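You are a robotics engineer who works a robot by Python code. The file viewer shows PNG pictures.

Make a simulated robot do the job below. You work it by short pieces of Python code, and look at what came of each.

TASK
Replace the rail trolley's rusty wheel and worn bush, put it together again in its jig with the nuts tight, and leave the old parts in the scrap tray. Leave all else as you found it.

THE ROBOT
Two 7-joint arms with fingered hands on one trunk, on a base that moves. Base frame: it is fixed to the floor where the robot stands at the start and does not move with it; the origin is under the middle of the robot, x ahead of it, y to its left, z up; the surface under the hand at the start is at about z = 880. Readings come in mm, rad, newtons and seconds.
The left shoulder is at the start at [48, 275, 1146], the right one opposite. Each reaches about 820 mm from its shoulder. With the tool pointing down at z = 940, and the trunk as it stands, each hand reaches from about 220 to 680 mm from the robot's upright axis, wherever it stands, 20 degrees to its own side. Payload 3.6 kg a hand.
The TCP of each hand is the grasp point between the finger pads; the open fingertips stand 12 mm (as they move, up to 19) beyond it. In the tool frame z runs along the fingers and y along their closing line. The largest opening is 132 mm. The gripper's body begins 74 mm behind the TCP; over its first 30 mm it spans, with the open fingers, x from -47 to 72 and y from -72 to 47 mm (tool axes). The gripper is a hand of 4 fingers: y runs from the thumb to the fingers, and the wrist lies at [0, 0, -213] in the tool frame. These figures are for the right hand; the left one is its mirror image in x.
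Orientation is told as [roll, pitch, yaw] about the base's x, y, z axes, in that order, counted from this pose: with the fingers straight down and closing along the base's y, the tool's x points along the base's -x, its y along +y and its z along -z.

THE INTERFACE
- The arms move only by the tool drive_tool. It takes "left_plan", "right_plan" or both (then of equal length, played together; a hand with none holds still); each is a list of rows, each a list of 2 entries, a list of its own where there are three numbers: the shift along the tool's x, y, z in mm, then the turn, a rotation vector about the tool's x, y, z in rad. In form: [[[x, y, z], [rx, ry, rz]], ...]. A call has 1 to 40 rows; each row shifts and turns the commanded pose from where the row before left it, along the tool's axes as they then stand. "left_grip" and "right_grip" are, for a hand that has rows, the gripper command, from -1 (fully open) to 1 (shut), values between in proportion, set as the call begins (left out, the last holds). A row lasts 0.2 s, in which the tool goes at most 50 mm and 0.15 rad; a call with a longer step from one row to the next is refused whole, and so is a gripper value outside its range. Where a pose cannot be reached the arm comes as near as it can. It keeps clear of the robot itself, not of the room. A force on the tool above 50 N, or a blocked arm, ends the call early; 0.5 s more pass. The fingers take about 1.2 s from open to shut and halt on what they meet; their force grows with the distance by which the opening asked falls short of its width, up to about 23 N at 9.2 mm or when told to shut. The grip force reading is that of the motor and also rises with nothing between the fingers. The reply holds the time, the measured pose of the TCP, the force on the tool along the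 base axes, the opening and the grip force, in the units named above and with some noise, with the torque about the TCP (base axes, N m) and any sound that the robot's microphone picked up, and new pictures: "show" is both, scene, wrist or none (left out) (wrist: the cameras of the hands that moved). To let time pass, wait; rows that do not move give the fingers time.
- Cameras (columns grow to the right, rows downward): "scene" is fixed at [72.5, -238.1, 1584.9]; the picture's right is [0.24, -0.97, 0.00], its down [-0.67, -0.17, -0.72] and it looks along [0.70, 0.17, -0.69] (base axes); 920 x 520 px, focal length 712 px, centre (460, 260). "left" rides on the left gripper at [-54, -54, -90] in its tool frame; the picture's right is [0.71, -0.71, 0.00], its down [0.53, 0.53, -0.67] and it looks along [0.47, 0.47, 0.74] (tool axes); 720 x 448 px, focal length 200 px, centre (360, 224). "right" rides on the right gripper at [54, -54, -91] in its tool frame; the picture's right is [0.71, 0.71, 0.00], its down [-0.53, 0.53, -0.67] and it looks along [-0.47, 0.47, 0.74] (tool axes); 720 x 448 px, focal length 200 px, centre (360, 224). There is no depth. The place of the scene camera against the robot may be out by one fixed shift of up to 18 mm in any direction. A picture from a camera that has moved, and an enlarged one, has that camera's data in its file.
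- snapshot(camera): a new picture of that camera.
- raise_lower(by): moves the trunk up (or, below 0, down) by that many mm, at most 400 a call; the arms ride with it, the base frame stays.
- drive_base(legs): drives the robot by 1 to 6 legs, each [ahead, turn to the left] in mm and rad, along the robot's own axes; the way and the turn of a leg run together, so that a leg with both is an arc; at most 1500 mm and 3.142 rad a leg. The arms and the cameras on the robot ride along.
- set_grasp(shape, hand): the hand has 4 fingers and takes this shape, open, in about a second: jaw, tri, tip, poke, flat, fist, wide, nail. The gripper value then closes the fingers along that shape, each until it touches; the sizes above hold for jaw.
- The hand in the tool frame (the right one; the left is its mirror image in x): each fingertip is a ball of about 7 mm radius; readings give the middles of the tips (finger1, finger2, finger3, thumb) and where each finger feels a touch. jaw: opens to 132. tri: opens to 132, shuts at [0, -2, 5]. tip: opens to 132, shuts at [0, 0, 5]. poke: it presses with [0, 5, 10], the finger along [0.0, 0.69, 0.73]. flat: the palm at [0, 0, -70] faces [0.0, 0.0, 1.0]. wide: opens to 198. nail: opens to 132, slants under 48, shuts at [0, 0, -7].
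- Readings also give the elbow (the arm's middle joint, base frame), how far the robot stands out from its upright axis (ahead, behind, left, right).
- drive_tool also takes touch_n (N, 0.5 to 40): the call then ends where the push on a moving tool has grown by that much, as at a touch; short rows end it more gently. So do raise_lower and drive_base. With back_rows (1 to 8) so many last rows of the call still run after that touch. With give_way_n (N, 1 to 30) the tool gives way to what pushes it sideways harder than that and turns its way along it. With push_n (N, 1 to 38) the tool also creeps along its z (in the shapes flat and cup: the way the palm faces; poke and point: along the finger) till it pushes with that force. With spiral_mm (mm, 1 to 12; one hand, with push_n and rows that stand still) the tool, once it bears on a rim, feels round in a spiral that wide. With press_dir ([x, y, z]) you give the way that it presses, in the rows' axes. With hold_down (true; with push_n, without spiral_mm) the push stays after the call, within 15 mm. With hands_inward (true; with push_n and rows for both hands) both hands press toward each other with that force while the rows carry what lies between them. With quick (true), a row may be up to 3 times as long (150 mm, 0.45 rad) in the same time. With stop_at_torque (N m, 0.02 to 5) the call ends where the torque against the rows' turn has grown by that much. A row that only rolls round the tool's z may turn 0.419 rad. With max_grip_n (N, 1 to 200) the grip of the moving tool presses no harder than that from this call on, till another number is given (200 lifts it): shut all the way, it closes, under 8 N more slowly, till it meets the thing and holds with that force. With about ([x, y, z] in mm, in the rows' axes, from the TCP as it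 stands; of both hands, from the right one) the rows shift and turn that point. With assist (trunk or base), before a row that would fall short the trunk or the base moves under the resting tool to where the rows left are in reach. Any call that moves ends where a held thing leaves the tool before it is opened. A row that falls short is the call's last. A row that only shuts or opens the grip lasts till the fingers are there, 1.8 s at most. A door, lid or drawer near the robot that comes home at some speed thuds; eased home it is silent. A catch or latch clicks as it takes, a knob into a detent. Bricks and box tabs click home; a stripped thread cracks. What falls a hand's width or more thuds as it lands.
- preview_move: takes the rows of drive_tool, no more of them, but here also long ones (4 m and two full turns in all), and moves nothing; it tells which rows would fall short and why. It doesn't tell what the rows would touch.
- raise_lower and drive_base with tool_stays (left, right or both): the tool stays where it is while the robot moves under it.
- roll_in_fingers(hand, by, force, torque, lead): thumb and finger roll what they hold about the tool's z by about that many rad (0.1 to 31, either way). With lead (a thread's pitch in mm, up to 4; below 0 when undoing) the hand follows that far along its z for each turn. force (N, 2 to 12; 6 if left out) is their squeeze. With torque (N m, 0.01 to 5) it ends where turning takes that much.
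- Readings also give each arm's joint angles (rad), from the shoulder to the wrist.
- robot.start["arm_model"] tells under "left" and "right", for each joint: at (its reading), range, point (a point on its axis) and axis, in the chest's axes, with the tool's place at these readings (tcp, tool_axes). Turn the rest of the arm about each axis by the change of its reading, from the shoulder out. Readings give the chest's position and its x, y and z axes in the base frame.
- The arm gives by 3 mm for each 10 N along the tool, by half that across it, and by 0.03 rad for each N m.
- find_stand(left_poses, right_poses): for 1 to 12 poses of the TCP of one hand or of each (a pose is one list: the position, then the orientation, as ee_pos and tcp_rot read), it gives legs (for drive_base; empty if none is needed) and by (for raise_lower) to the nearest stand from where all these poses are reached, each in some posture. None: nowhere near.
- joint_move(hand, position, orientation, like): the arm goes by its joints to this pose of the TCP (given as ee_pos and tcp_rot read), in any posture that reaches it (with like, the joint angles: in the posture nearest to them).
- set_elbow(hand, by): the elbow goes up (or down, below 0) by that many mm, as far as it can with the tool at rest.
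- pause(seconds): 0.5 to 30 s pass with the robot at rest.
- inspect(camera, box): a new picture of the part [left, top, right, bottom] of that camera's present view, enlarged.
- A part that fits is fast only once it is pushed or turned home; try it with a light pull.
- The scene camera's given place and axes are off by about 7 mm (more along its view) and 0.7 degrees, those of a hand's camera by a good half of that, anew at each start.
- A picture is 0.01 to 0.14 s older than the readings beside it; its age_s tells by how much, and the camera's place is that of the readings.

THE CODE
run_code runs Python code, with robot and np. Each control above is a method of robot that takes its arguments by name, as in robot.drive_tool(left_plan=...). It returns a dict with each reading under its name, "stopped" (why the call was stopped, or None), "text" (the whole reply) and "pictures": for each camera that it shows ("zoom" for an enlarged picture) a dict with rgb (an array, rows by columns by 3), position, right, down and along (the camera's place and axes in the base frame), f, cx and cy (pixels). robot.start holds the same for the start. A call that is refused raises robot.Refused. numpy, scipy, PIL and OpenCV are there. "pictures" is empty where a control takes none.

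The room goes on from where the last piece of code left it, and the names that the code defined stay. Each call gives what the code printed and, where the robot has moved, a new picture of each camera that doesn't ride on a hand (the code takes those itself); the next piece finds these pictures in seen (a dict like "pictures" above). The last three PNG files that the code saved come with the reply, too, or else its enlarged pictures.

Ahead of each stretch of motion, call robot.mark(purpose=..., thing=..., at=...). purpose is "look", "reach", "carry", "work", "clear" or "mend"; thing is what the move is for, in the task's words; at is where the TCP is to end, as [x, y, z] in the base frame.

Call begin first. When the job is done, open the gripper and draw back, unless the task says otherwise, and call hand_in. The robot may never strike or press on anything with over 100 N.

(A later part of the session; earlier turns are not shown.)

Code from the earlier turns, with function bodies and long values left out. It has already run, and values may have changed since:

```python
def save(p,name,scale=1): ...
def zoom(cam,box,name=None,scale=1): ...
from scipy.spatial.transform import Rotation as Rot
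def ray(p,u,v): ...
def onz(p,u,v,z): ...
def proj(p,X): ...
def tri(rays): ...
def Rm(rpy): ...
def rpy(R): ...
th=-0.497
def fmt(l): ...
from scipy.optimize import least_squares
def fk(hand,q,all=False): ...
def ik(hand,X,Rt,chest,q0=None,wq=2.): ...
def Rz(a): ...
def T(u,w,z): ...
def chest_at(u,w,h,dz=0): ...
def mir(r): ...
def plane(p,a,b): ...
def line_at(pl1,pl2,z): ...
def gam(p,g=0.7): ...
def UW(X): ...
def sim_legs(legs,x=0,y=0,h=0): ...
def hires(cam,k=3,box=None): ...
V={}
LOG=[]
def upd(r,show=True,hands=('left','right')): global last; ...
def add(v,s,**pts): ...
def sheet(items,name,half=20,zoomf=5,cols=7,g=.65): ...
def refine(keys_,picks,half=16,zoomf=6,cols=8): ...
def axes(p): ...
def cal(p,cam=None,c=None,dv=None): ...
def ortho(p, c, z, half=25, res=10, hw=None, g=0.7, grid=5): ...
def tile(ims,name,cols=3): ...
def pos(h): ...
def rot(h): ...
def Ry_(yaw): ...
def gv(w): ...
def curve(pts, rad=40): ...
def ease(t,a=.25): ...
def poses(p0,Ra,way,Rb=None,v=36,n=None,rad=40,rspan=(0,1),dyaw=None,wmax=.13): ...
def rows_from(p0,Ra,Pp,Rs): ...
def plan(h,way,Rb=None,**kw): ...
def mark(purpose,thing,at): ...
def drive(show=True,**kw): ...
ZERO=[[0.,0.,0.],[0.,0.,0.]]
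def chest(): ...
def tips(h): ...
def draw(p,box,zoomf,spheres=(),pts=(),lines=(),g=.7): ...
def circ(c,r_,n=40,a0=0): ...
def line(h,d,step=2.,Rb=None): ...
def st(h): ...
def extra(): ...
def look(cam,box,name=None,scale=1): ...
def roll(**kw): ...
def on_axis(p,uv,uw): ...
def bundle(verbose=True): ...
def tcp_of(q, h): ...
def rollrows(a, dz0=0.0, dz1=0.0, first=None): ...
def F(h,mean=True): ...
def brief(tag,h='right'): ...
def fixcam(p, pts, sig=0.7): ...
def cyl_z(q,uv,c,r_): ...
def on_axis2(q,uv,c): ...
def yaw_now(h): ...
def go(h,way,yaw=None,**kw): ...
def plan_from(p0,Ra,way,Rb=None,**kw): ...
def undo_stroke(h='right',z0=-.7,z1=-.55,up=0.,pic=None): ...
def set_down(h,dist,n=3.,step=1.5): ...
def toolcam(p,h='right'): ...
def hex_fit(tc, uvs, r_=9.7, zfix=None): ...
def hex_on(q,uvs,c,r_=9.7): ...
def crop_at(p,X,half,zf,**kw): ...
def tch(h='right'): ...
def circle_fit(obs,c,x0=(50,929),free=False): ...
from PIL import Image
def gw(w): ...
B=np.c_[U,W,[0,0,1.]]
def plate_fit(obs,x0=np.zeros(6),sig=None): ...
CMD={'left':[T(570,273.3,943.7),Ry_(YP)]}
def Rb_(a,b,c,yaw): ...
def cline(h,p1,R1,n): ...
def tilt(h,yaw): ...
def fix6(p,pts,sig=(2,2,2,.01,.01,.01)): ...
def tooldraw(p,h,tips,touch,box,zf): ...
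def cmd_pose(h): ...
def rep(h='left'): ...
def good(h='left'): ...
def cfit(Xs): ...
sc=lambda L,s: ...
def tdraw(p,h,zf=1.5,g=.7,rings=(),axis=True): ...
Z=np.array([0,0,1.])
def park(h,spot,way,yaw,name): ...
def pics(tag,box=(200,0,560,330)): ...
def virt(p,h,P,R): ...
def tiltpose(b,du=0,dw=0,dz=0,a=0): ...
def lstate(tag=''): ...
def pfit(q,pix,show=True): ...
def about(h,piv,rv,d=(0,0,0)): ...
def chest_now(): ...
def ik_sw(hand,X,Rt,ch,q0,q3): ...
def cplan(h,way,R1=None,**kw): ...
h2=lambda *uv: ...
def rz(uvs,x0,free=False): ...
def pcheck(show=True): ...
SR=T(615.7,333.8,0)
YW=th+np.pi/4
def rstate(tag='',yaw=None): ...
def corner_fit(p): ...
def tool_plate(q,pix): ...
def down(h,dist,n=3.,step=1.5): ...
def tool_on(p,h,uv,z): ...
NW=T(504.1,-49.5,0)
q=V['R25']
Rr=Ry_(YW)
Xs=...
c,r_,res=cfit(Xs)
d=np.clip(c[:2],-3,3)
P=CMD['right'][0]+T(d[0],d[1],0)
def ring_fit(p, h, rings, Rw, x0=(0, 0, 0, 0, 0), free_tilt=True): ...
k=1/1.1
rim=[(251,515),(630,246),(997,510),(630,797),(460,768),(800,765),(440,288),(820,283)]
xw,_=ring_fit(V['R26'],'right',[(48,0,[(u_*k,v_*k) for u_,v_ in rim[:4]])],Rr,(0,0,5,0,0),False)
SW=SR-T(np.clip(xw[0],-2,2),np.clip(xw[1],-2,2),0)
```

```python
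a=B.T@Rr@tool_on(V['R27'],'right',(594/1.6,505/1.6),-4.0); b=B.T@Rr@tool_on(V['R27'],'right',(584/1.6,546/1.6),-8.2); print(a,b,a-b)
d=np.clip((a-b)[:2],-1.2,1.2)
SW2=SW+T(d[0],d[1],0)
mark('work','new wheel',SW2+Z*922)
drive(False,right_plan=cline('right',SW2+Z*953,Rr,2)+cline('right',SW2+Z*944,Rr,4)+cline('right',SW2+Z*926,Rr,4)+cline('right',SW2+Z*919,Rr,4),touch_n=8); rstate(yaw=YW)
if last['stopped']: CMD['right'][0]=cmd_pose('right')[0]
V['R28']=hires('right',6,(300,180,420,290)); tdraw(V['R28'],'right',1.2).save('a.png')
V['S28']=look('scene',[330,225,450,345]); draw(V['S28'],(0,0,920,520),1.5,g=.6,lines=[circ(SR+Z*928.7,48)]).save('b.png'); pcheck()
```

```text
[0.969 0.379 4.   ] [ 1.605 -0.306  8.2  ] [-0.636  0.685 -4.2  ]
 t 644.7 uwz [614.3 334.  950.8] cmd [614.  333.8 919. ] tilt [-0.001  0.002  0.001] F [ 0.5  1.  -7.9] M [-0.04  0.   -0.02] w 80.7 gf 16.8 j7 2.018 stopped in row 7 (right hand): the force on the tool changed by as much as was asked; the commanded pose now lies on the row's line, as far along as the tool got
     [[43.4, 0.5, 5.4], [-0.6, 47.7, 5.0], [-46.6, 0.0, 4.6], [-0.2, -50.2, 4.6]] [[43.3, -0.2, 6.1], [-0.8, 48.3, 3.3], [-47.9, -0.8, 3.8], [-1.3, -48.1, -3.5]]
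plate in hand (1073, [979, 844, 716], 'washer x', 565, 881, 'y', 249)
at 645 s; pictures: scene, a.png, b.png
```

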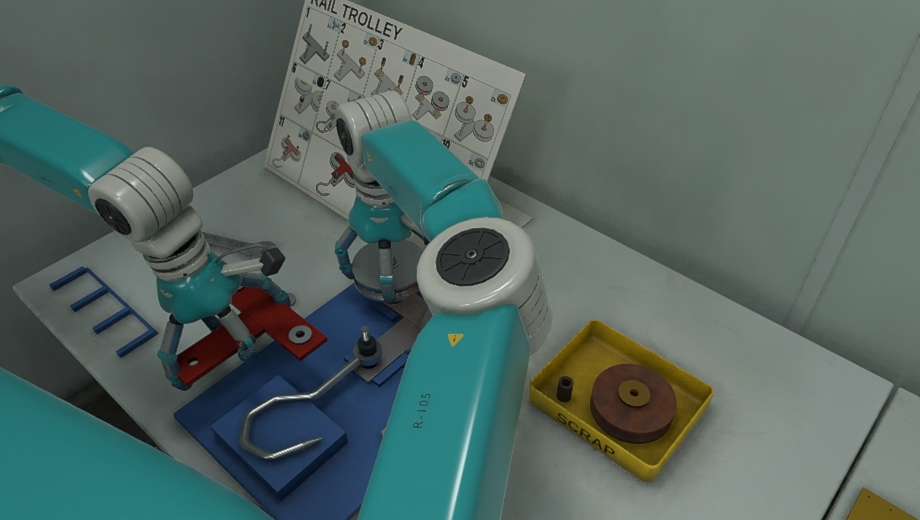

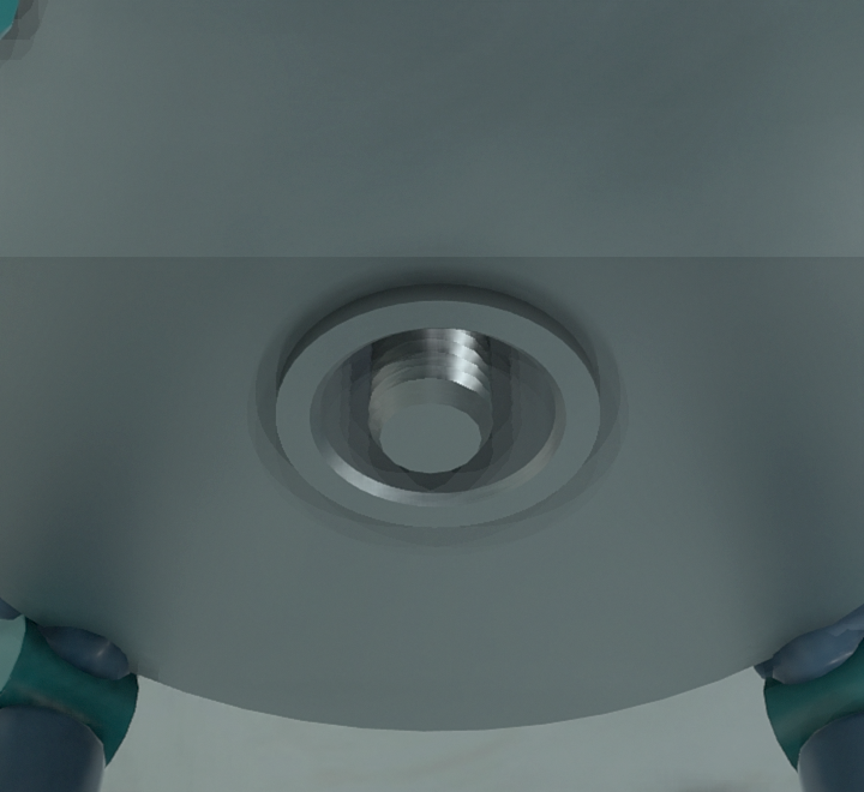

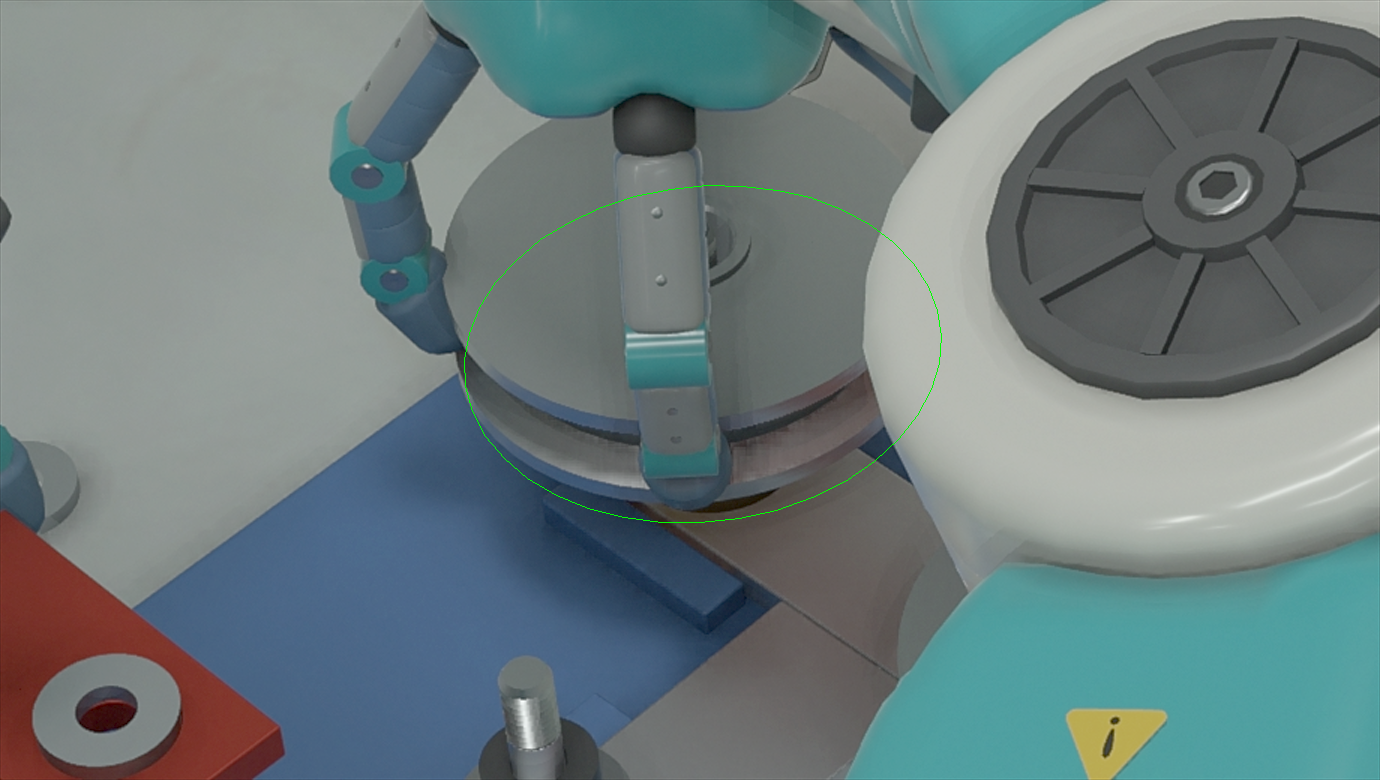

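```python
k=1/1.2
xh,res=ring_fit(V['R28'],'right',[(13,0,[(276*k,412*k),(600*k,409*k),(438*k,300*k),(438*k,527*k)])],Rr,(0,0,8,0,0),False); print('hub',xh,res)
for zz in(2.3,2.75,3.2):
    a=B.T@Rr@tool_on(V['R28'],'right',(431*k,438*k),-8.2-zz); b=B.T@Rr@tool_on(V['R28'],'right',(438*k,411*k),-8.2); print(zz,np.round(a-b,2))
print(UW(CMD['right'][0]))
q=cal(V['S28']); c,r_,res=cfit(np.array([onz(q,u_/1.5,v_/1.5,956.6) for u_,v_ in [(444,265),(500,380),(600,418),(780,400),(850,362),(520,135),(830,108)]])); print(UW(c),r_,res)
```

```text
hub [1.599 0.623 8.705 0.    0.   ] [-0.05 -0.05  0.05  0.04]
2.3 [0.56 0.7  2.3 ]
2.75 [0.56 0.22 2.75]
3.2 [ 0.56 -0.27  3.2 ]
[614.238 333.936 949.15 ]
[614.938 335.758 956.6  ] 48.14186374346686 [-1.19  0.89  0.56 -0.25 -0.59  0.18  0.4 ]
at 645 s; pictures: none, as the robot has not moved
```

```python
P=CMD['right'][0].copy()
Pa=P+T(0.9,-0.2,1.0)
drive(False,right_plan=cline('right',Pa,Rr,2)+cline('right',Pa-Z*6,Rr,4)+cline('right',Pa-Z*24,Rr,4)+cline('right',Pa-Z*30,Rr,4),touch_n=8); rstate(yaw=YW)
if last['stopped']: CMD['right'][0]=cmd_pose('right')[0]
V['R29']=hires('right',6,(300,180,420,290)); tdraw(V['R29'],'right',1.2).save('a.png')
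V['S29']=look('scene',[330,225,450,345]); draw(V['S29'],(0,0,920,520),1.5,g=.6,lines=[circ(SR+Z*928.7,48)]).save('b.png'); pcheck()
```

```text
t 648.0 uwz [614.8 334.3 922.3] cmd [615.1 333.7 920.1] tilt [0.001 0.001 0.001] F [ 0.9  0.8 -6.2] M [-0.04 -0.01  0.01] w 80.8 gf 17.3 j7 2.018 
     [[43.4, 0.5, 5.4], [-0.6, 47.7, 5.0], [-46.6, 0.0, 4.6], [-0.2, -50.2, 4.6]] [[43.5, -0.2, 6.2], [-1.0, 47.5, 3.5], [-47.8, -0.3, 3.5], [-1.0, -47.7, -4.3]]
plate in hand (1071, [979, 843, 716], 'washer x', 565, 880, 'y', 249)
at 648 s; pictures: scene, a.png, b.png
```

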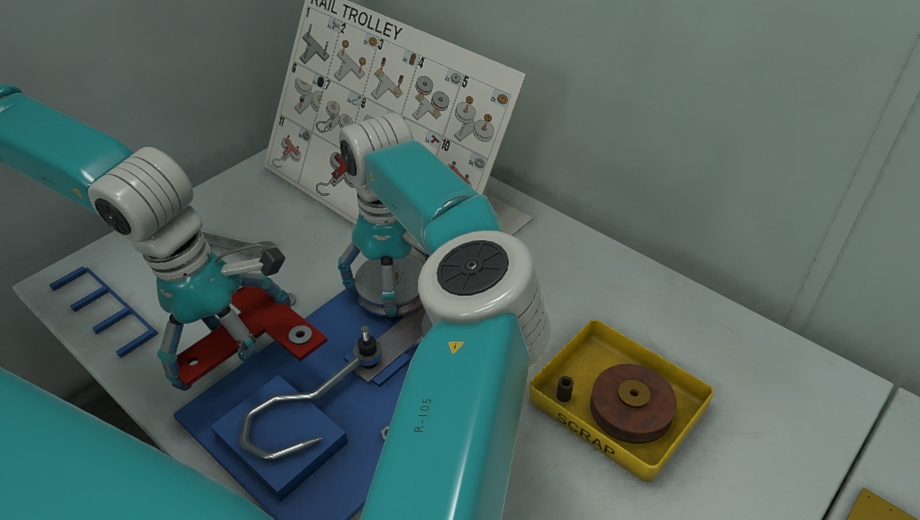

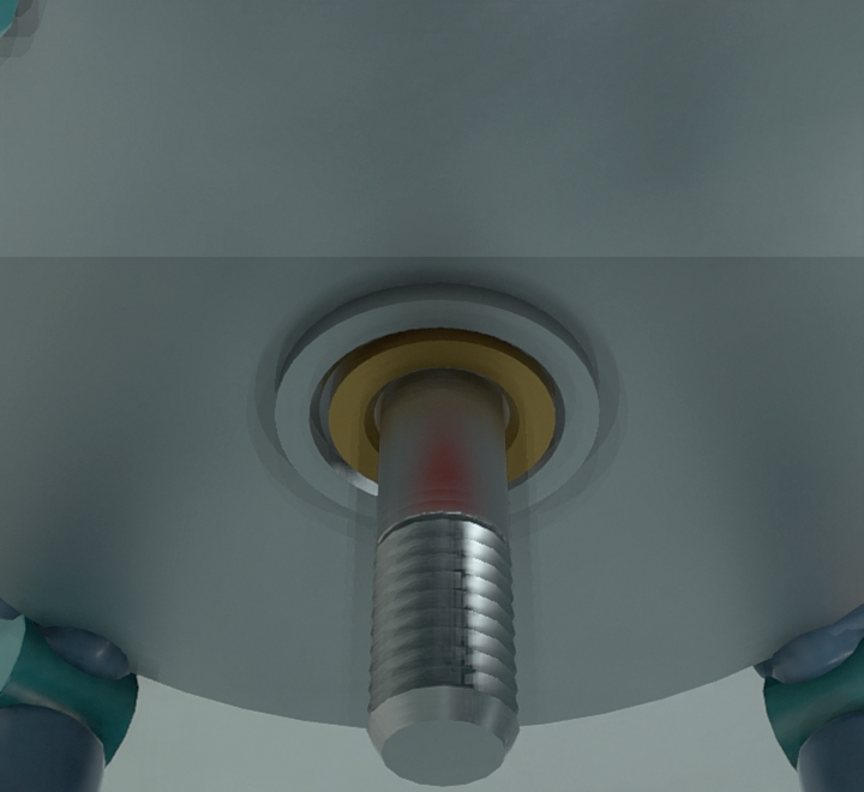

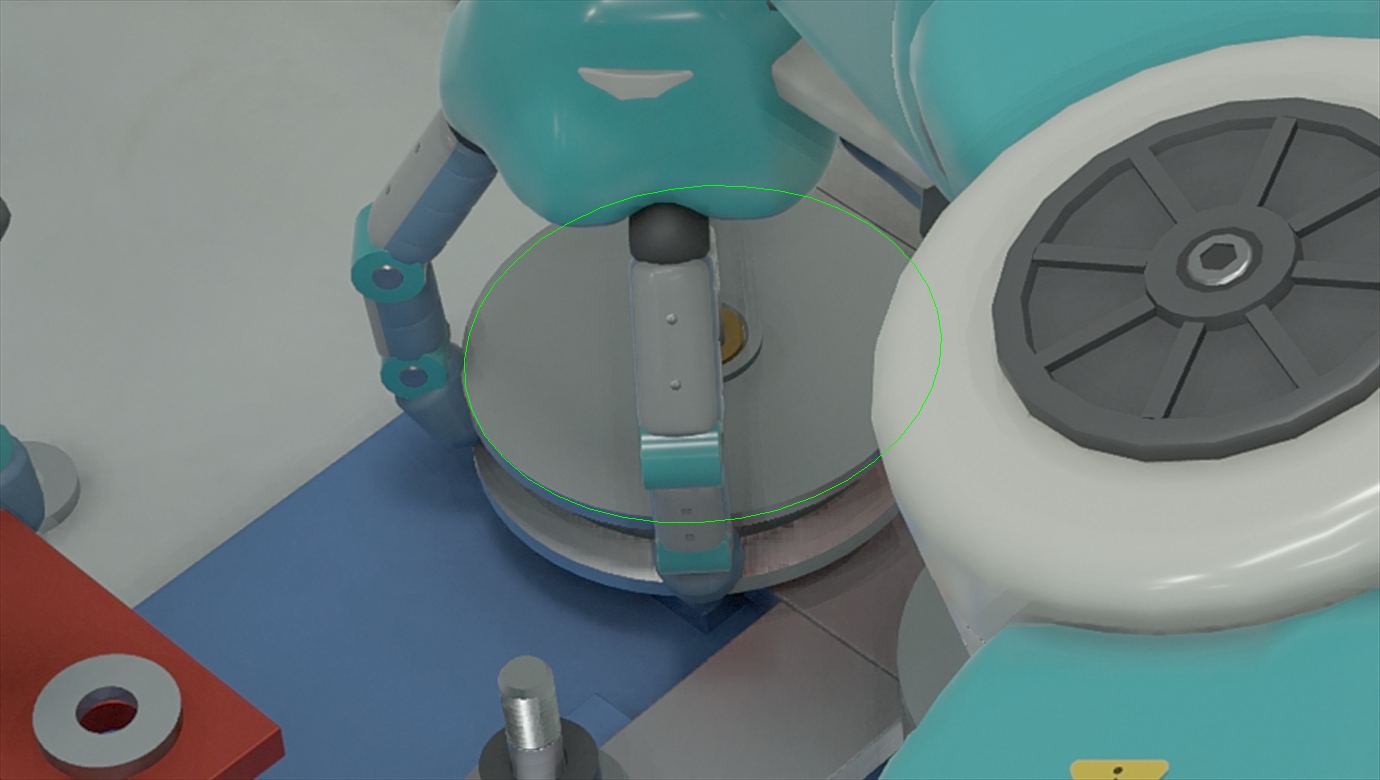

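```python
Xb,e=tri([ray(cal(V['S19']),978/1.5,407/1.5),ray(cal(V['R19']),230,264),ray(cal(V['R20']),268,241)]); print('washer top',UW(Xb),e)
BW=np.r_[Xb[:2],0]
P=CMD['right'][0].copy()+T(0,0,1.5); CMD['right'][0]=P.copy()-Z*1.5
mark('clear','new wheel',SR+Z*985)
drive(False,right_plan=[ZERO]*2+cplan('right',[P+Z*25],n=3),right_grip=gv(110)); rstate(yaw=YW)
mark('reach','brass washer',BW+Z*918)
drive(False,right_plan=cplan('right',[SR+Z*992,T(668,60,985),BW+Z*970,BW+Z*938],n=16,rad=20),right_grip=gv(54)); rstate(yaw=YW)
V['R30']=hires('right',6,(300,140,420,250)); tdraw(V['R30'],'right',1.5,rings=[(938-Xb[2],18)]).save('a.png')
V['S30']=look('scene',[340,235,460,345]); draw(V['S30'],(0,0,920,520),1.5,g=.6,lines=[circ(SR+Z*928.7,48),circ(SR+Z*931.8,9)]).save('b.png'); pcheck()
```

```text
washer top [678.811   2.371 914.305] [0.8401334866174863, 0.6418884552960246, 0.6606497156848238]
 t 651.2 uwz [614.9 332.6 947.4] cmd [615.1 333.7 946.6] tilt [ 0.002  0.001 -0.004] F [-0.6  0.7  0.8] M [ 0.01 -0.    0.02] w 111.2 gf 0.0 j7 2.014 
     [[61.7, 0.2, 5.4], [-0.3, 62.8, 4.7], [-61.8, -0.3, 5.4], [0.9, -62.8, 6.5]] None
 t 654.9 uwz [677.5   3.7 938.9] cmd [678.8   2.4 938. ] tilt [0.004 0.001 0.001] F [-0.3  0.2 -0.3] M [0.04 0.   0.01] w 53.6 gf 0.0 j7 1.738 
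     [[33.0, 0.2, 4.8], [0.6, 33.9, 4.6], [-34.1, 0.4, 4.7], [-0.5, -34.1, 4.7]] None
plate in hand (1078, [981, 845, 717], 'washer x', 564, 882, 'y', 248)
at 655 s; pictures: scene, a.png, b.png
```

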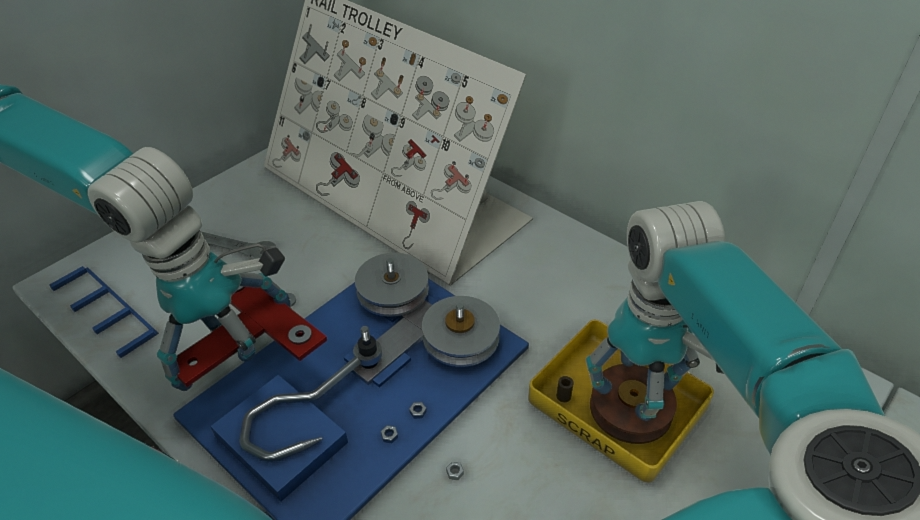

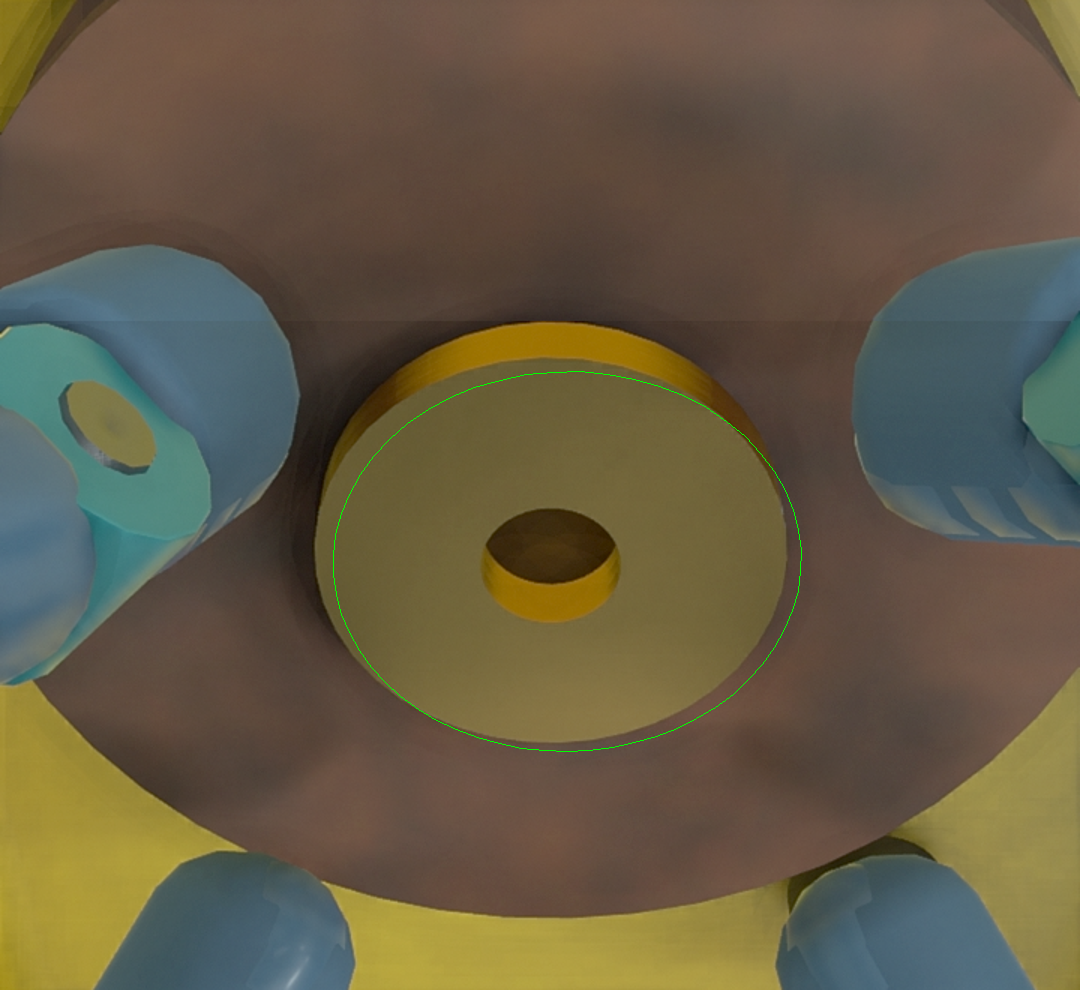

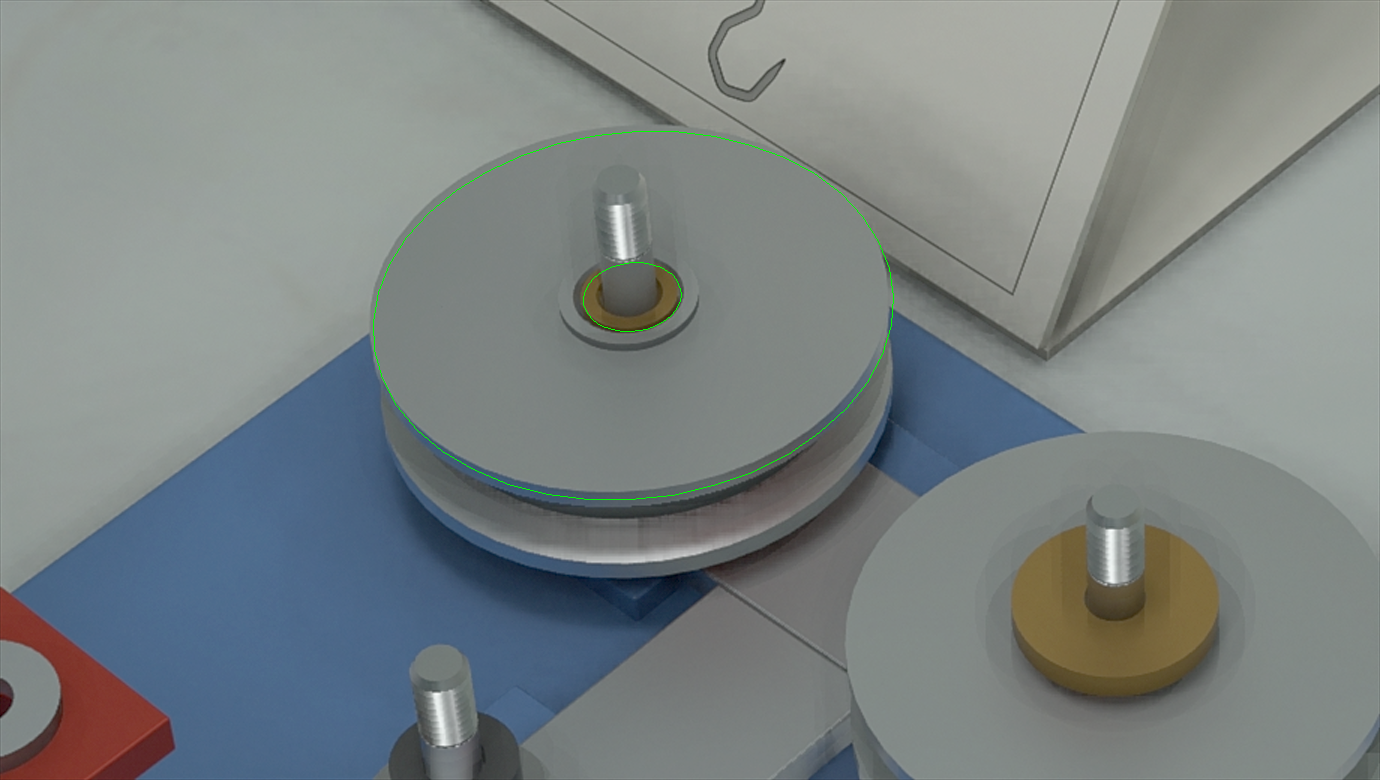

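```python
k=1/1.5
x,res=ring_fit(V['R30'],'right',[(18,0,[(315*k,550*k),(788*k,545*k),(552*k,358*k),(552*k,742*k)])],Rr,(0,0,-24,0,0),False); print(x,res)
d=np.clip(x[:2],-2.5,2.5); ztop=CMD['right'][0][2]+x[2]; print('washer top in cmd z',ztop)
P=CMD['right'][0]+T(d[0],d[1],0); P[2]=ztop+7
drive(False,right_plan=cplan('right',[P],n=3)); rstate(yaw=YW)
down('right',6,2.5,step=1.2); rstate(yaw=YW)
V['R31']=hires('right',6,(300,170,420,280)); tdraw(V['R31'],'right',1.3,rings=[(3,18)]).save('a.png')
```

```text
[  1.215  -1.329 -23.345  -0.     -0.   ] [ 0.04  0.04 -0.04 -0.04]
washer top in cmd z 914.655
 t 656.0 uwz [677.9   1.9 921.6] cmd [680.    1.  921.7] tilt [ 0.004  0.002 -0.   ] F [-0.3 -0.4  0.6] M [ 0.   -0.01  0.  ] w 53.5 gf 0.0 j7 1.735 
     [[33.0, 0.2, 4.8], [0.6, 33.9, 4.6], [-34.1, 0.4, 4.7], [-0.5, -34.1, 4.7]] [None, [1.0, 34.6, 12.4], None, None]
 t 657.1 uwz [680.    1.2 922.1] cmd [679.1   1.3 921.7] tilt [ 0.004  0.005 -0.   ] F [ 0.6 -0.5 -0.1] M [0. 0. 0.] w 53.8 gf 0.1 j7 1.733 stopped in row 3 (right hand): the force on the tool changed by as much as was asked; the commanded pose now lies on the row's line, as far along as the tool got
     [[33.0, 0.2, 4.8], [0.6, 33.9, 4.6], [-34.1, 0.4, 4.7], [-0.5, -34.1, 4.7]] None
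at 657 s; pictures: scene, a.png
```

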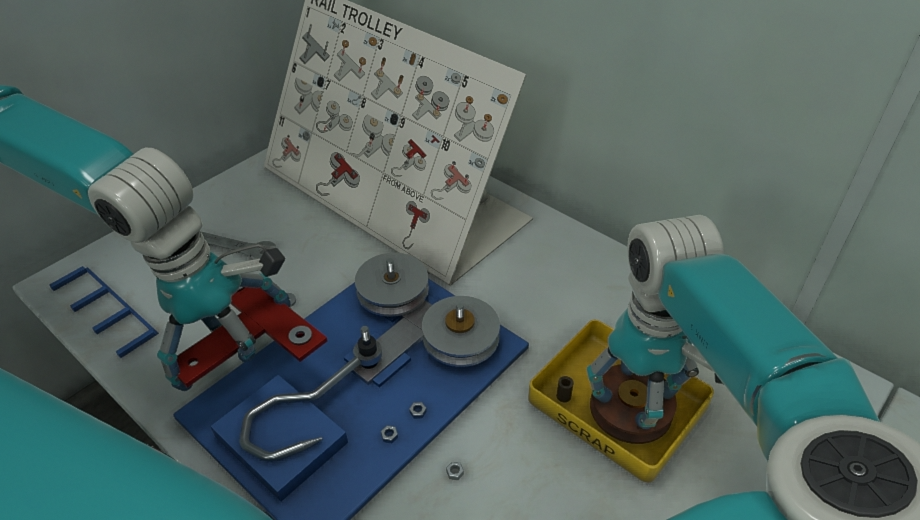

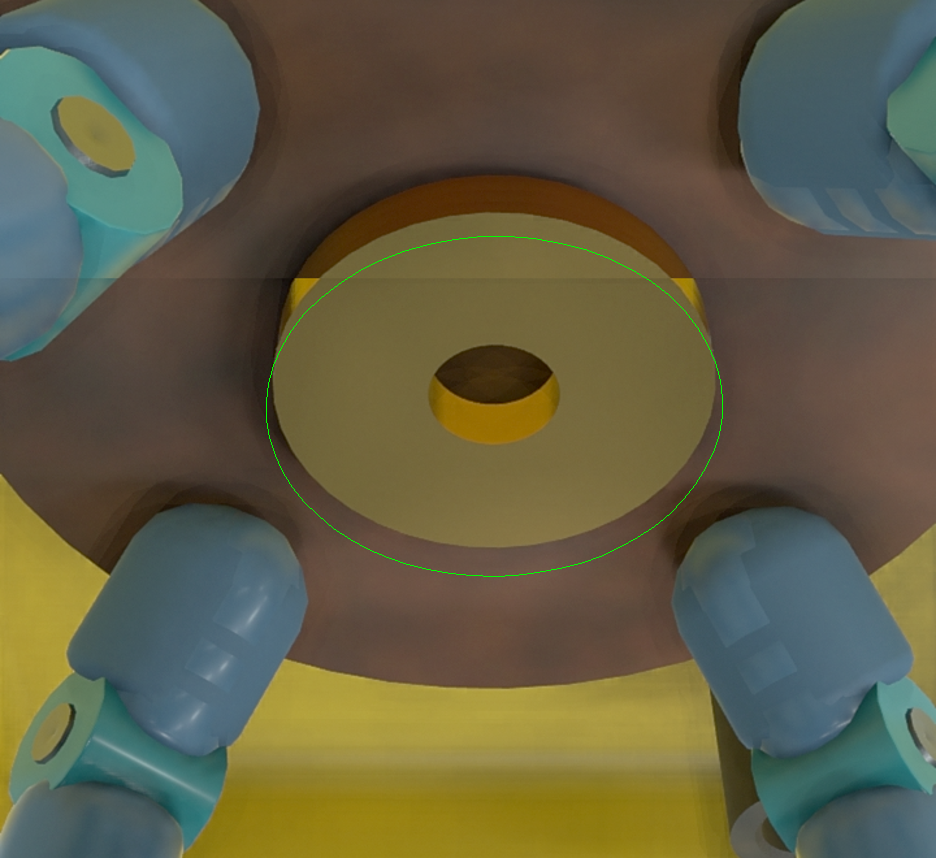

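```python
P=CMD['right'][0].copy()
drive(False,right_plan=cline('right',P-Z*3.0,Rr,2)+[ZERO]); rstate(yaw=YW)
drive(False,right_plan=[ZERO]*2,right_grip=gv(22),max_grip_n=7); rstate(yaw=YW)
V['R32']=hires('right',6,(300,170,420,280)); tdraw(V['R32'],'right',1.3,rings=[(3,18)]).save('a.png')
```

```text
t 658.2 uwz [679.9   1.6 921.7] cmd [679.1   1.3 918.7] tilt [0.004 0.001 0.002] F [-0.3 -0.4  4.7] M [0.03 0.06 0.01] w 54.0 gf 0.0 j7 1.731 
     [[33.6, -0.4, 4.4], [0.1, 32.0, 5.3], [-34.1, 0.4, 4.7], [-0.5, -34.1, 4.7]] [[33.3, -0.8, 12.5], [-0.5, 33.4, 14.2], [-32.9, -0.6, 12.8], None]
 t 659.1 uwz [679.3   1.2 922.1] cmd [679.1   1.3 918.7] tilt [ 0.005 -0.004 -0.001] F [ 0.2 -0.1  6. ] M [-0.   -0.06  0.02] w 31.1 gf 7.1 j7 1.733 
     [[23.4, 0.0, 4.7], [-0.7, 23.9, 4.1], [-23.3, -0.1, 4.1], [0.1, -22.0, 5.8]] [[17.4, -1.2, 6.2], [1.0, 20.3, 9.3], [-19.0, 1.4, 8.2], [0.6, -21.0, 10.2]]
at 659 s; pictures: scene, a.png
```

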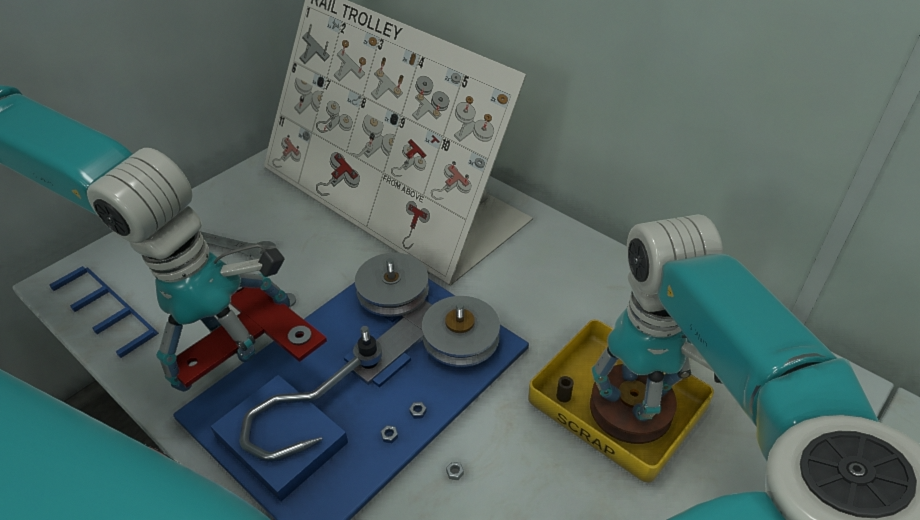

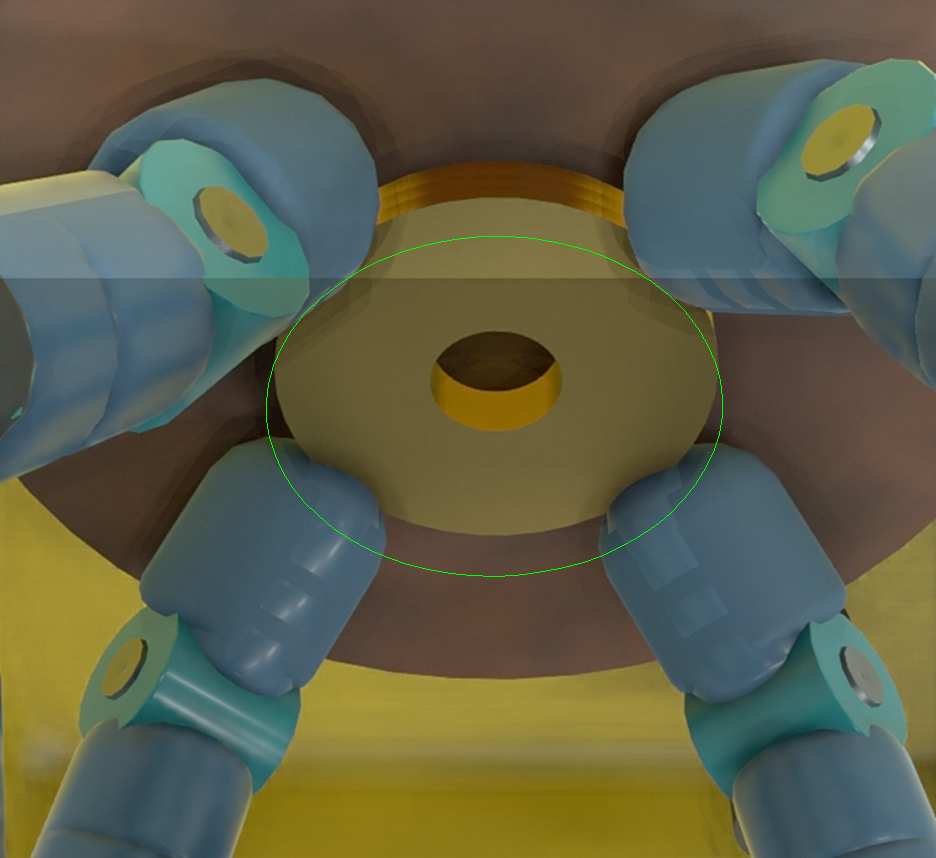

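```python
def wpos(p,r_=18,z0=6):
    # hole centre of a brass washer in the right picture
    a=np.asarray(p['rgb']).astype(float); return a
mark('carry','brass washer',SR+Z*943)
drive(False,right_plan=cline('right',P+Z*4,Rr,3)); rstate(yaw=YW)
V['R33']=look('right',[300,185,420,260])
drive(False,right_plan=[ZERO]*4); rstate(yaw=YW)
V['R34']=look('right',[300,185,420,260])
Image.fromarray(np.vstack([np.asarray(tdraw(V[k_],'right',1.4,rings=[(6.5,18),(6.5,5.3)])) for k_ in('R33','R34')])).save('a.png')
```

```text
t 660.2 uwz [679.9   0.7 925.2] cmd [679.1   1.3 925.7] tilt [ 0.     0.001 -0.   ] F [-1.1  0.3  1.3] M [-0.01  0.05  0.  ] w 29.8 gf 7.1 j7 1.73 
     [[18.5, 0.5, 2.9], [-0.1, 18.1, 3.1], [-17.4, -0.3, 3.8], [-0.2, -16.7, 3.3]] [[17.1, -2.2, 10.0], [4.4, 16.5, 10.3], [-16.7, 3.0, 9.1], [-3.4, -17.1, 9.6]]
 t 661.5 uwz [680.    0.8 925.6] cmd [679.1   1.3 925.7] tilt [ 0.001 -0.001 -0.   ] F [-0.6 -0.2  2.7] M [-0.02 -0.05 -0.01] w 28.1 gf 7.2 j7 1.733 
     [[19.1, 0.8, 3.4], [-0.1, 18.1, 3.1], [-17.4, -0.3, 3.8], [-0.4, -15.6, 3.6]] [[17.3, -3.2, 10.5], [3.8, 15.4, 10.2], [-16.7, 3.8, 11.2], [-2.9, -17.0, 10.4]]
at 662 s; pictures: scene, a.png
```

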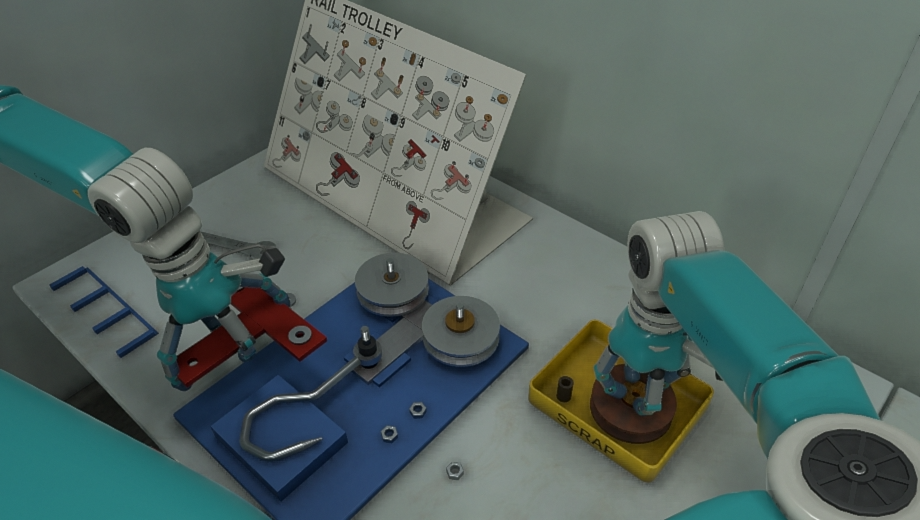

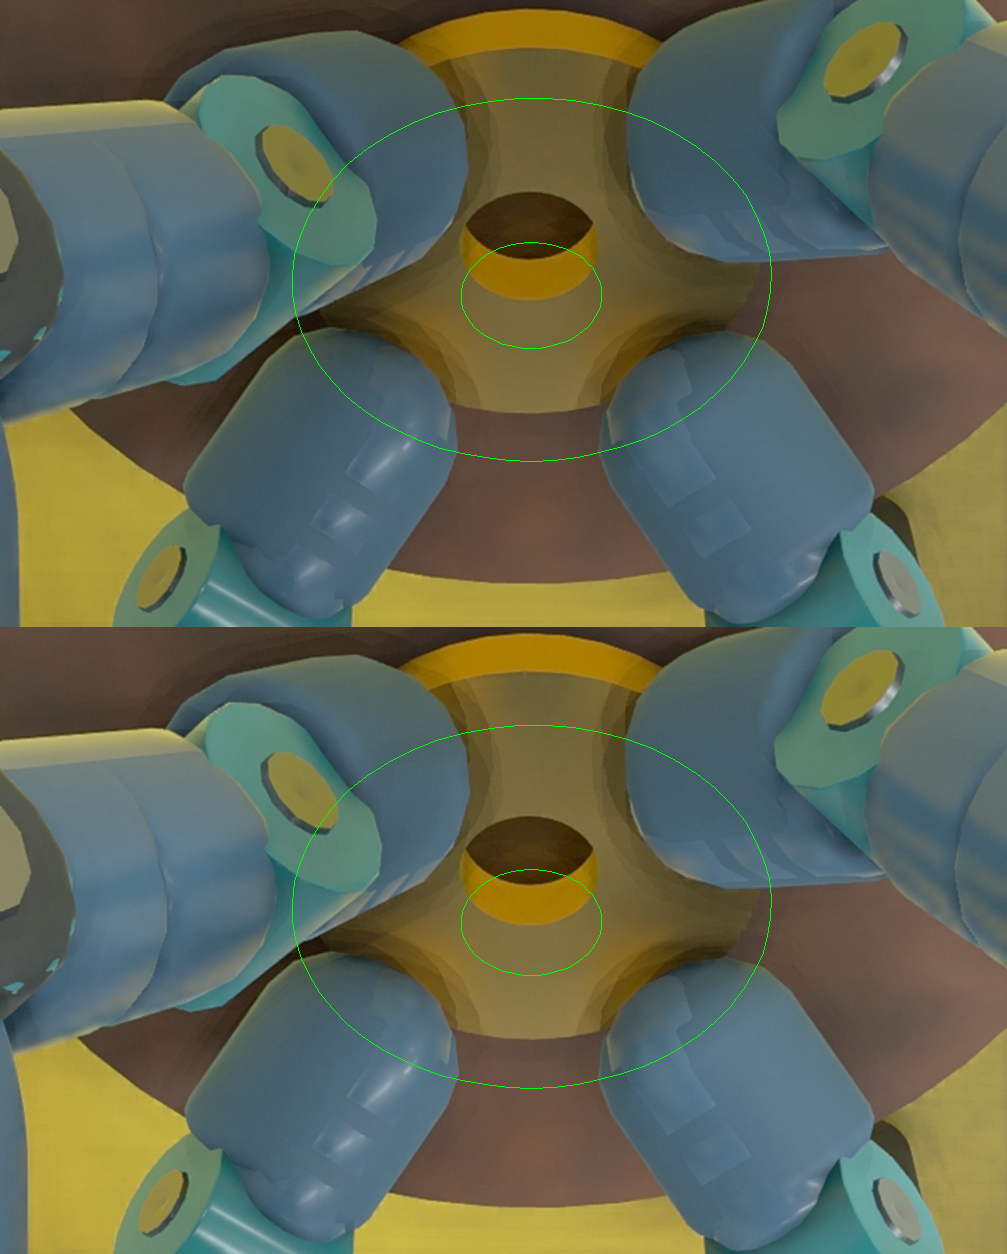

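```python
for L in LOG:
    if 452<L['time_s']<473 and 'left_fingertips' in L:
        print(L['time_s'],L.get('left_shape'),np.round(UW(np.array(L['left_ee_pos'])),1),'w',L.get('left_grip_width'),'gf',L.get('left_finger_force'),'F',np.round(UW(np.array(L.get('left_mean force',L['left_force']))),1),(L['stopped'] or '')[:60])
        print('    ',L['left_fingertips'][1],L['left_fingertips'][3],[t for t in (L.get('left_touch') or []) if t])
print([k for k in V.keys()])
print(robot.start['text'][:3000] if 'text' in robot.start else robot.start.keys())
```

```text
456.4 wide [538.8 289.6 992.4] w 93.8 gf 0.1 F [ 0.3 -1.3  0.9] 
     [0.2, 54.0, 4.9] [-0.5, -53.4, 5.2] []
457.2 nail [538.7 289.7 992.4] w 131.3 gf 0.1 F [-0.   0.1  0.3] 
     [-0.7, 73.5, 5.8] [-0.3, -71.6, 6.0] []
458.9 nail [537.6 287.9 957.8] w 49.2 gf 0.0 F [ 0.3 -0.1 -1.2] 
     [-0.6, 26.7, -6.3] [-0.1, -31.4, -3.8] []
460.2 nail [538.2 288.2 950.7] w 35.2 gf 0.1 F [ 0.4 -0.  -0.1] 
     [0.4, 24.1, -6.2] [0.2, -24.6, -6.8] []
461.3 nail [536.3 288.5 946.9] w 35.2 gf 0.1 F [-0.1 -0.2  0.2] 
     [0.4, 24.1, -6.2] [0.2, -24.6, -6.8] []
463.6 nail [536.7 288.4 946.7] w 20.4 gf 4.5 F [ 0.1 -0.   2.8] 
     [-0.2, 15.4, -6.6] [-0.1, -17.4, -7.0] [[1.5, 11.3, -3.1], [-2.3, -13.0, -1.9]]
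464.8 nail [537.6 288.7 974.3] w 18.6 gf 5.1 F [ 0.4 -0.   0.6] 
     [-0.2, 15.4, -6.6] [-0.1, -17.4, -7.0] [[2.4, 11.9, -1.1], [-3.2, -12.9, -0.9]]
468.9 nail [519.7 452.7 892.9] w 13.1 gf 5.6 F [-0.1  0.3  0. ] stopped in row 16 (left hand): the held thing left the tool;
     [-0.1, 9.8, -9.0] [0.3, -11.7, -7.9] []
471.4 nail [573.8 271.9 988.8] w 12.2 gf 0.1 F [ 0.4 -0.3 -0.2] 
     [-0.7, 13.3, -7.6] [0.3, -13.6, -7.1] []
472.3 tip [573.7 272.2 989. ] w 122.1 gf 0.0 F [ 0.1 -0.4 -0.1] 
     [0.3, 69.5, 5.9] [-0.9, -67.0, 5.7] []
['L0', 'R0', 'S0', 'L1', 'R1', 'S1', 'Ssp', 'R2', 'L2', 'R3', 'L3', 'R4', 'L4', 'R5', 'L5', 'R6', 'S2', 'R7', 'R8', 'R9', 'L6', 'R10', 'R11', 'R12', 'R13', 'R14', 'L7', 'back', 'R15', 'R16', 'R17', 'R18', 'S3', 'R19', 'S4', 'L8', 'L9', 'L10', 'L11', 'Lw0', 'Lw1', 'Rw1', 'Lw2', 'Rw2', 'Lw3', 'Rw3', 'Sw3', 'Lw4', 'Rw4', 'Sw4', 'Lw5', 'Sw5', 'Lw6', 'Sw6', 'Sw7', 'Lw8', 'Lw9', 'Rw9', 'Sw9', 'Lx1', 'Lx2', 'Sx2', 'Lx3', 'Rx3', 'Sx3', 'Ly0', 'Sy0', 'Ly1', 'Ly2', 'Ly3', 'Sy3', 'Ly4', 'Sy4', 'Ly5', 'Lz1', 'Lt0', 'Lt1', 'St1', 'Lt2', 'St2', 'Lt3', 'Lt4', 'St4', 'Ln0', 'Ln1', 'Sn1', 'Lc0', 'Lc1', 'Rc1', 'Sc1', 'Lc2', 'Rc2', 'Sc2', 'Lc3', 'Rc3', 'Sc3', 'Lc4', 'Rc4', 'Sc4', 'Ls0', 'Rs0', 'Ss0', 'Ls1', 'Rs1', 'Ss1', 'Ls2', 'Rs2', 'Ss2', 'Ls3', 'Rs3', 'Ss3', 'Ls4', 'Rs4', 'Ss4', 'Sall4', 'Lall4', 'Ls5', 'Rs5', 'Ss5', 'Lref', 'Ls6', 'Rs6', 'Ss6', 'Ls7', 'S7', 'S9', 'S10', 'S11', 'Ls8', 'S12', 'S13', 'S15', 'S16', 'S18', 'S19', 'R20', 'R21', 'R21w', 'R22', 'R23', 'S23', 'R24', 'S24', 'R25', 'S25', 'R26', 'R27', 'S27', 'R28', 'S28', 'R29', 'S29', 'R30', 'S30', 'R31', 'R32', 'R33', 'R34']
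time_s: 0.0
left_ee_pos: [433.4, 145.1, 1142.6]
left_tcp_rot: [0.0, 0.0, 0.001]
left_force: [0.2, 0.1, -0.6]
left_moment: [-0.01, 0.03, -0.01]
left_grip_width: 131.8
left_finger_force: 0.1
left_shape: jaw
left_fingertips: [[-73.3, -0.1, 5.3], [-0.2, 72.7, 5.1], [73.3, -0.5, 5.5], [0.0, -73.3, 4.4]]
left_joint angles: [1.785, 0.857, -1.016, 1.623, -1.229, 1.92, -0.319]
left_elbow: [321.4, 390.5, 1248.6]
right_ee_pos: [450.7, -174.2, 1136.0]
right_tcp_rot: [0.0, 0.0, 0.001]
right_force: [0.4, -0.8, -0.3]
right_moment: [-0.03, -0.04, -0.02]
right_grip_width: 132.0
right_finger_force: 0.1
right_shape: jaw
right_fingertips: [[71.7, -0.1, 4.8], [0.3, 72.3, 4.5], [-71.8, -0.1, 5.3], [0.6, -72.4, 5.0]]
right_joint angles: [1.847, 0.951, -1.173, 1.595, -1.185, 1.833, 2.688]
right_elbow: [303.8, -411.3, 1264.9]
trunk travel left (down, up): [-400.0, 276.0]
robot x, y, heading: [-1.7, -1.5, 0.002]
stands out: [531.0, 257.0, 460.0, 477.0]
chest position: [8.6, 0.1, 1122.8]
chest axes: [[0.9992, 0.0, -0.039], [0.0, 1.0, 0.0], [0.039, 0.0, 0.9992]]
at 662 s; pictures: none, as the robot has not moved
```

```python
for L in LOG:
    if L.get('right_shape')=='nail' and L.get('right_finger_force',0)>3: ex=L
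print(ex['right_fingertips'])
YB=th+np.pi/2; Rb=Ry_(YB)
P=CMD['right'][0].copy()
mark('mend','brass washer',BW+Z*940)
drive(False,right_plan=cplan('right',[np.r_[P[:2],940.]],Rb,n=8,rspan=(.15,1)),right_grip=gv(60)); rstate(yaw=YB)
upd(robot.set_grasp(shape='nail',hand='right'),False); rstate(yaw=YB)
drive(False,right_plan=cplan('right',[np.r_[P[:2],924.]],n=5),right_grip=gv(46)); rstate(yaw=YB)
V['R35']=hires('right',6,(300,150,420,260)); tdraw(V['R35'],'right',1.3,rings=[(8.5,18)]).save('a.png')
V['S35']=look('scene',[510,330,730,480]); draw(V['S35'],(0,0,920,520),1.6,g=.6).save('b.png'); pcheck()
```

```text
[[85.0, -0.4, -0.3], [-0.2, 8.9, -8.3], [-75.5, -0.7, 4.0], [-0.4, -11.2, -7.4]]
Traceback (most recent call last):
  File "code207", line 7, in <module>
    drive(False,right_plan=cplan('right',[np.r_[P[:2],940.]],Rb,n=8,rspan=(.15,1)),right_grip=gv(60)); rstate(yaw=YB)
    ~~~~~^^^^^^^^^^^^^^^^^^^^^^^^^^^^^^^^^^^^^^^^^^^^^^^^^^^^^^^^^^^^^^^^^^^^^^^^^^^^^^^^^^^^^^^^^^^^
  File "code20", line 41, in drive
    return upd(robot.drive_tool(**kw),show,hands)
               ~~~~~~~~~~~~~~~~^^^^^^
Refused: row 4 steps farther than a row can; nothing moved
at 662 s; pictures: scene
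```

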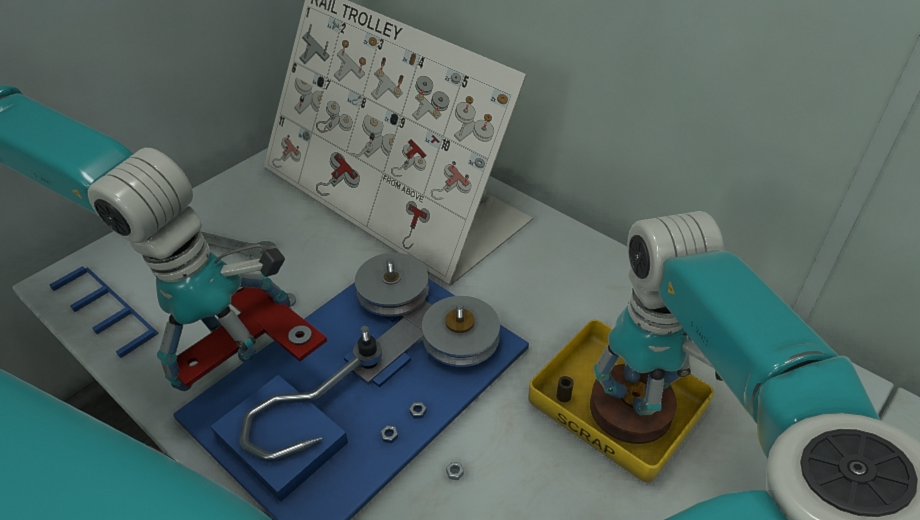

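```python
CMD['right']=[P.copy(),Rr.copy()]
mark('mend','brass washer',BW+Z*940)
drive(False,right_plan=cplan('right',[np.r_[P[:2],940.]],n=3),right_grip=gv(70)); rstate(yaw=YW)
upd(robot.set_grasp(shape='nail',hand='right'),False); rstate(yaw=YW)
mark('reach','brass washer',BW+Z*909.5)
drive(False,right_plan=cplan('right',[np.r_[P[:2],923.]],Rb,n=9),right_grip=gv(46)); rstate(yaw=YB)
V['R35']=hires('right',6,(300,150,420,260)); tdraw(V['R35'],'right',1.3,rings=[(7.5,18)]).save('a.png')
V['S35']=look('scene',[510,330,730,480]); draw(V['S35'],(0,0,920,520),1.6,g=.6).save('b.png'); pcheck()
```

```text
t 662.6 uwz [678.1   1.  939.8] cmd [679.1   1.3 940. ] tilt [ 0.001 -0.    -0.   ] F [-0.2 -0.5  0.1] M [ 0.   -0.01  0.  ] w 69.0 gf 0.0 j7 1.73 
     [[42.3, -0.3, 4.8], [0.1, 41.1, 5.5], [-41.7, 0.9, 6.8], [-0.8, -40.5, 6.3]] None
 t 663.5 uwz [678.1   1.4 939.5] cmd [679.1   1.3 940. ] tilt [ 0.001 -0.    -0.   ] F [-0.8 -0.3  0.5] M [ 0.03  0.01 -0.02] w 128.5 gf 0.0 j7 1.73 
     [[92.2, -0.7, -6.7], [0.4, 72.1, 6.0], [-93.2, 0.3, -7.7], [-0.1, -71.6, 5.9]] None
 t 665.8 uwz [679.2   0.8 923.6] cmd [679.1   1.3 923. ] tilt [ 0.001 -0.001 -0.001] F [0.4 0.5 0.4] M [-0.   -0.01  0.03] w 46.4 gf 0.1 j7 0.956 
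     [[94.6, 0.0, -8.4], [0.4, 27.4, -7.0], [-95.2, -0.1, -7.9], [0.5, -30.7, -4.5]] None
plate in hand (1068, [978, 843, 715], 'washer x', 565, 879, 'y', 249)
at 666 s; pictures: scene, a.png, b.png
```

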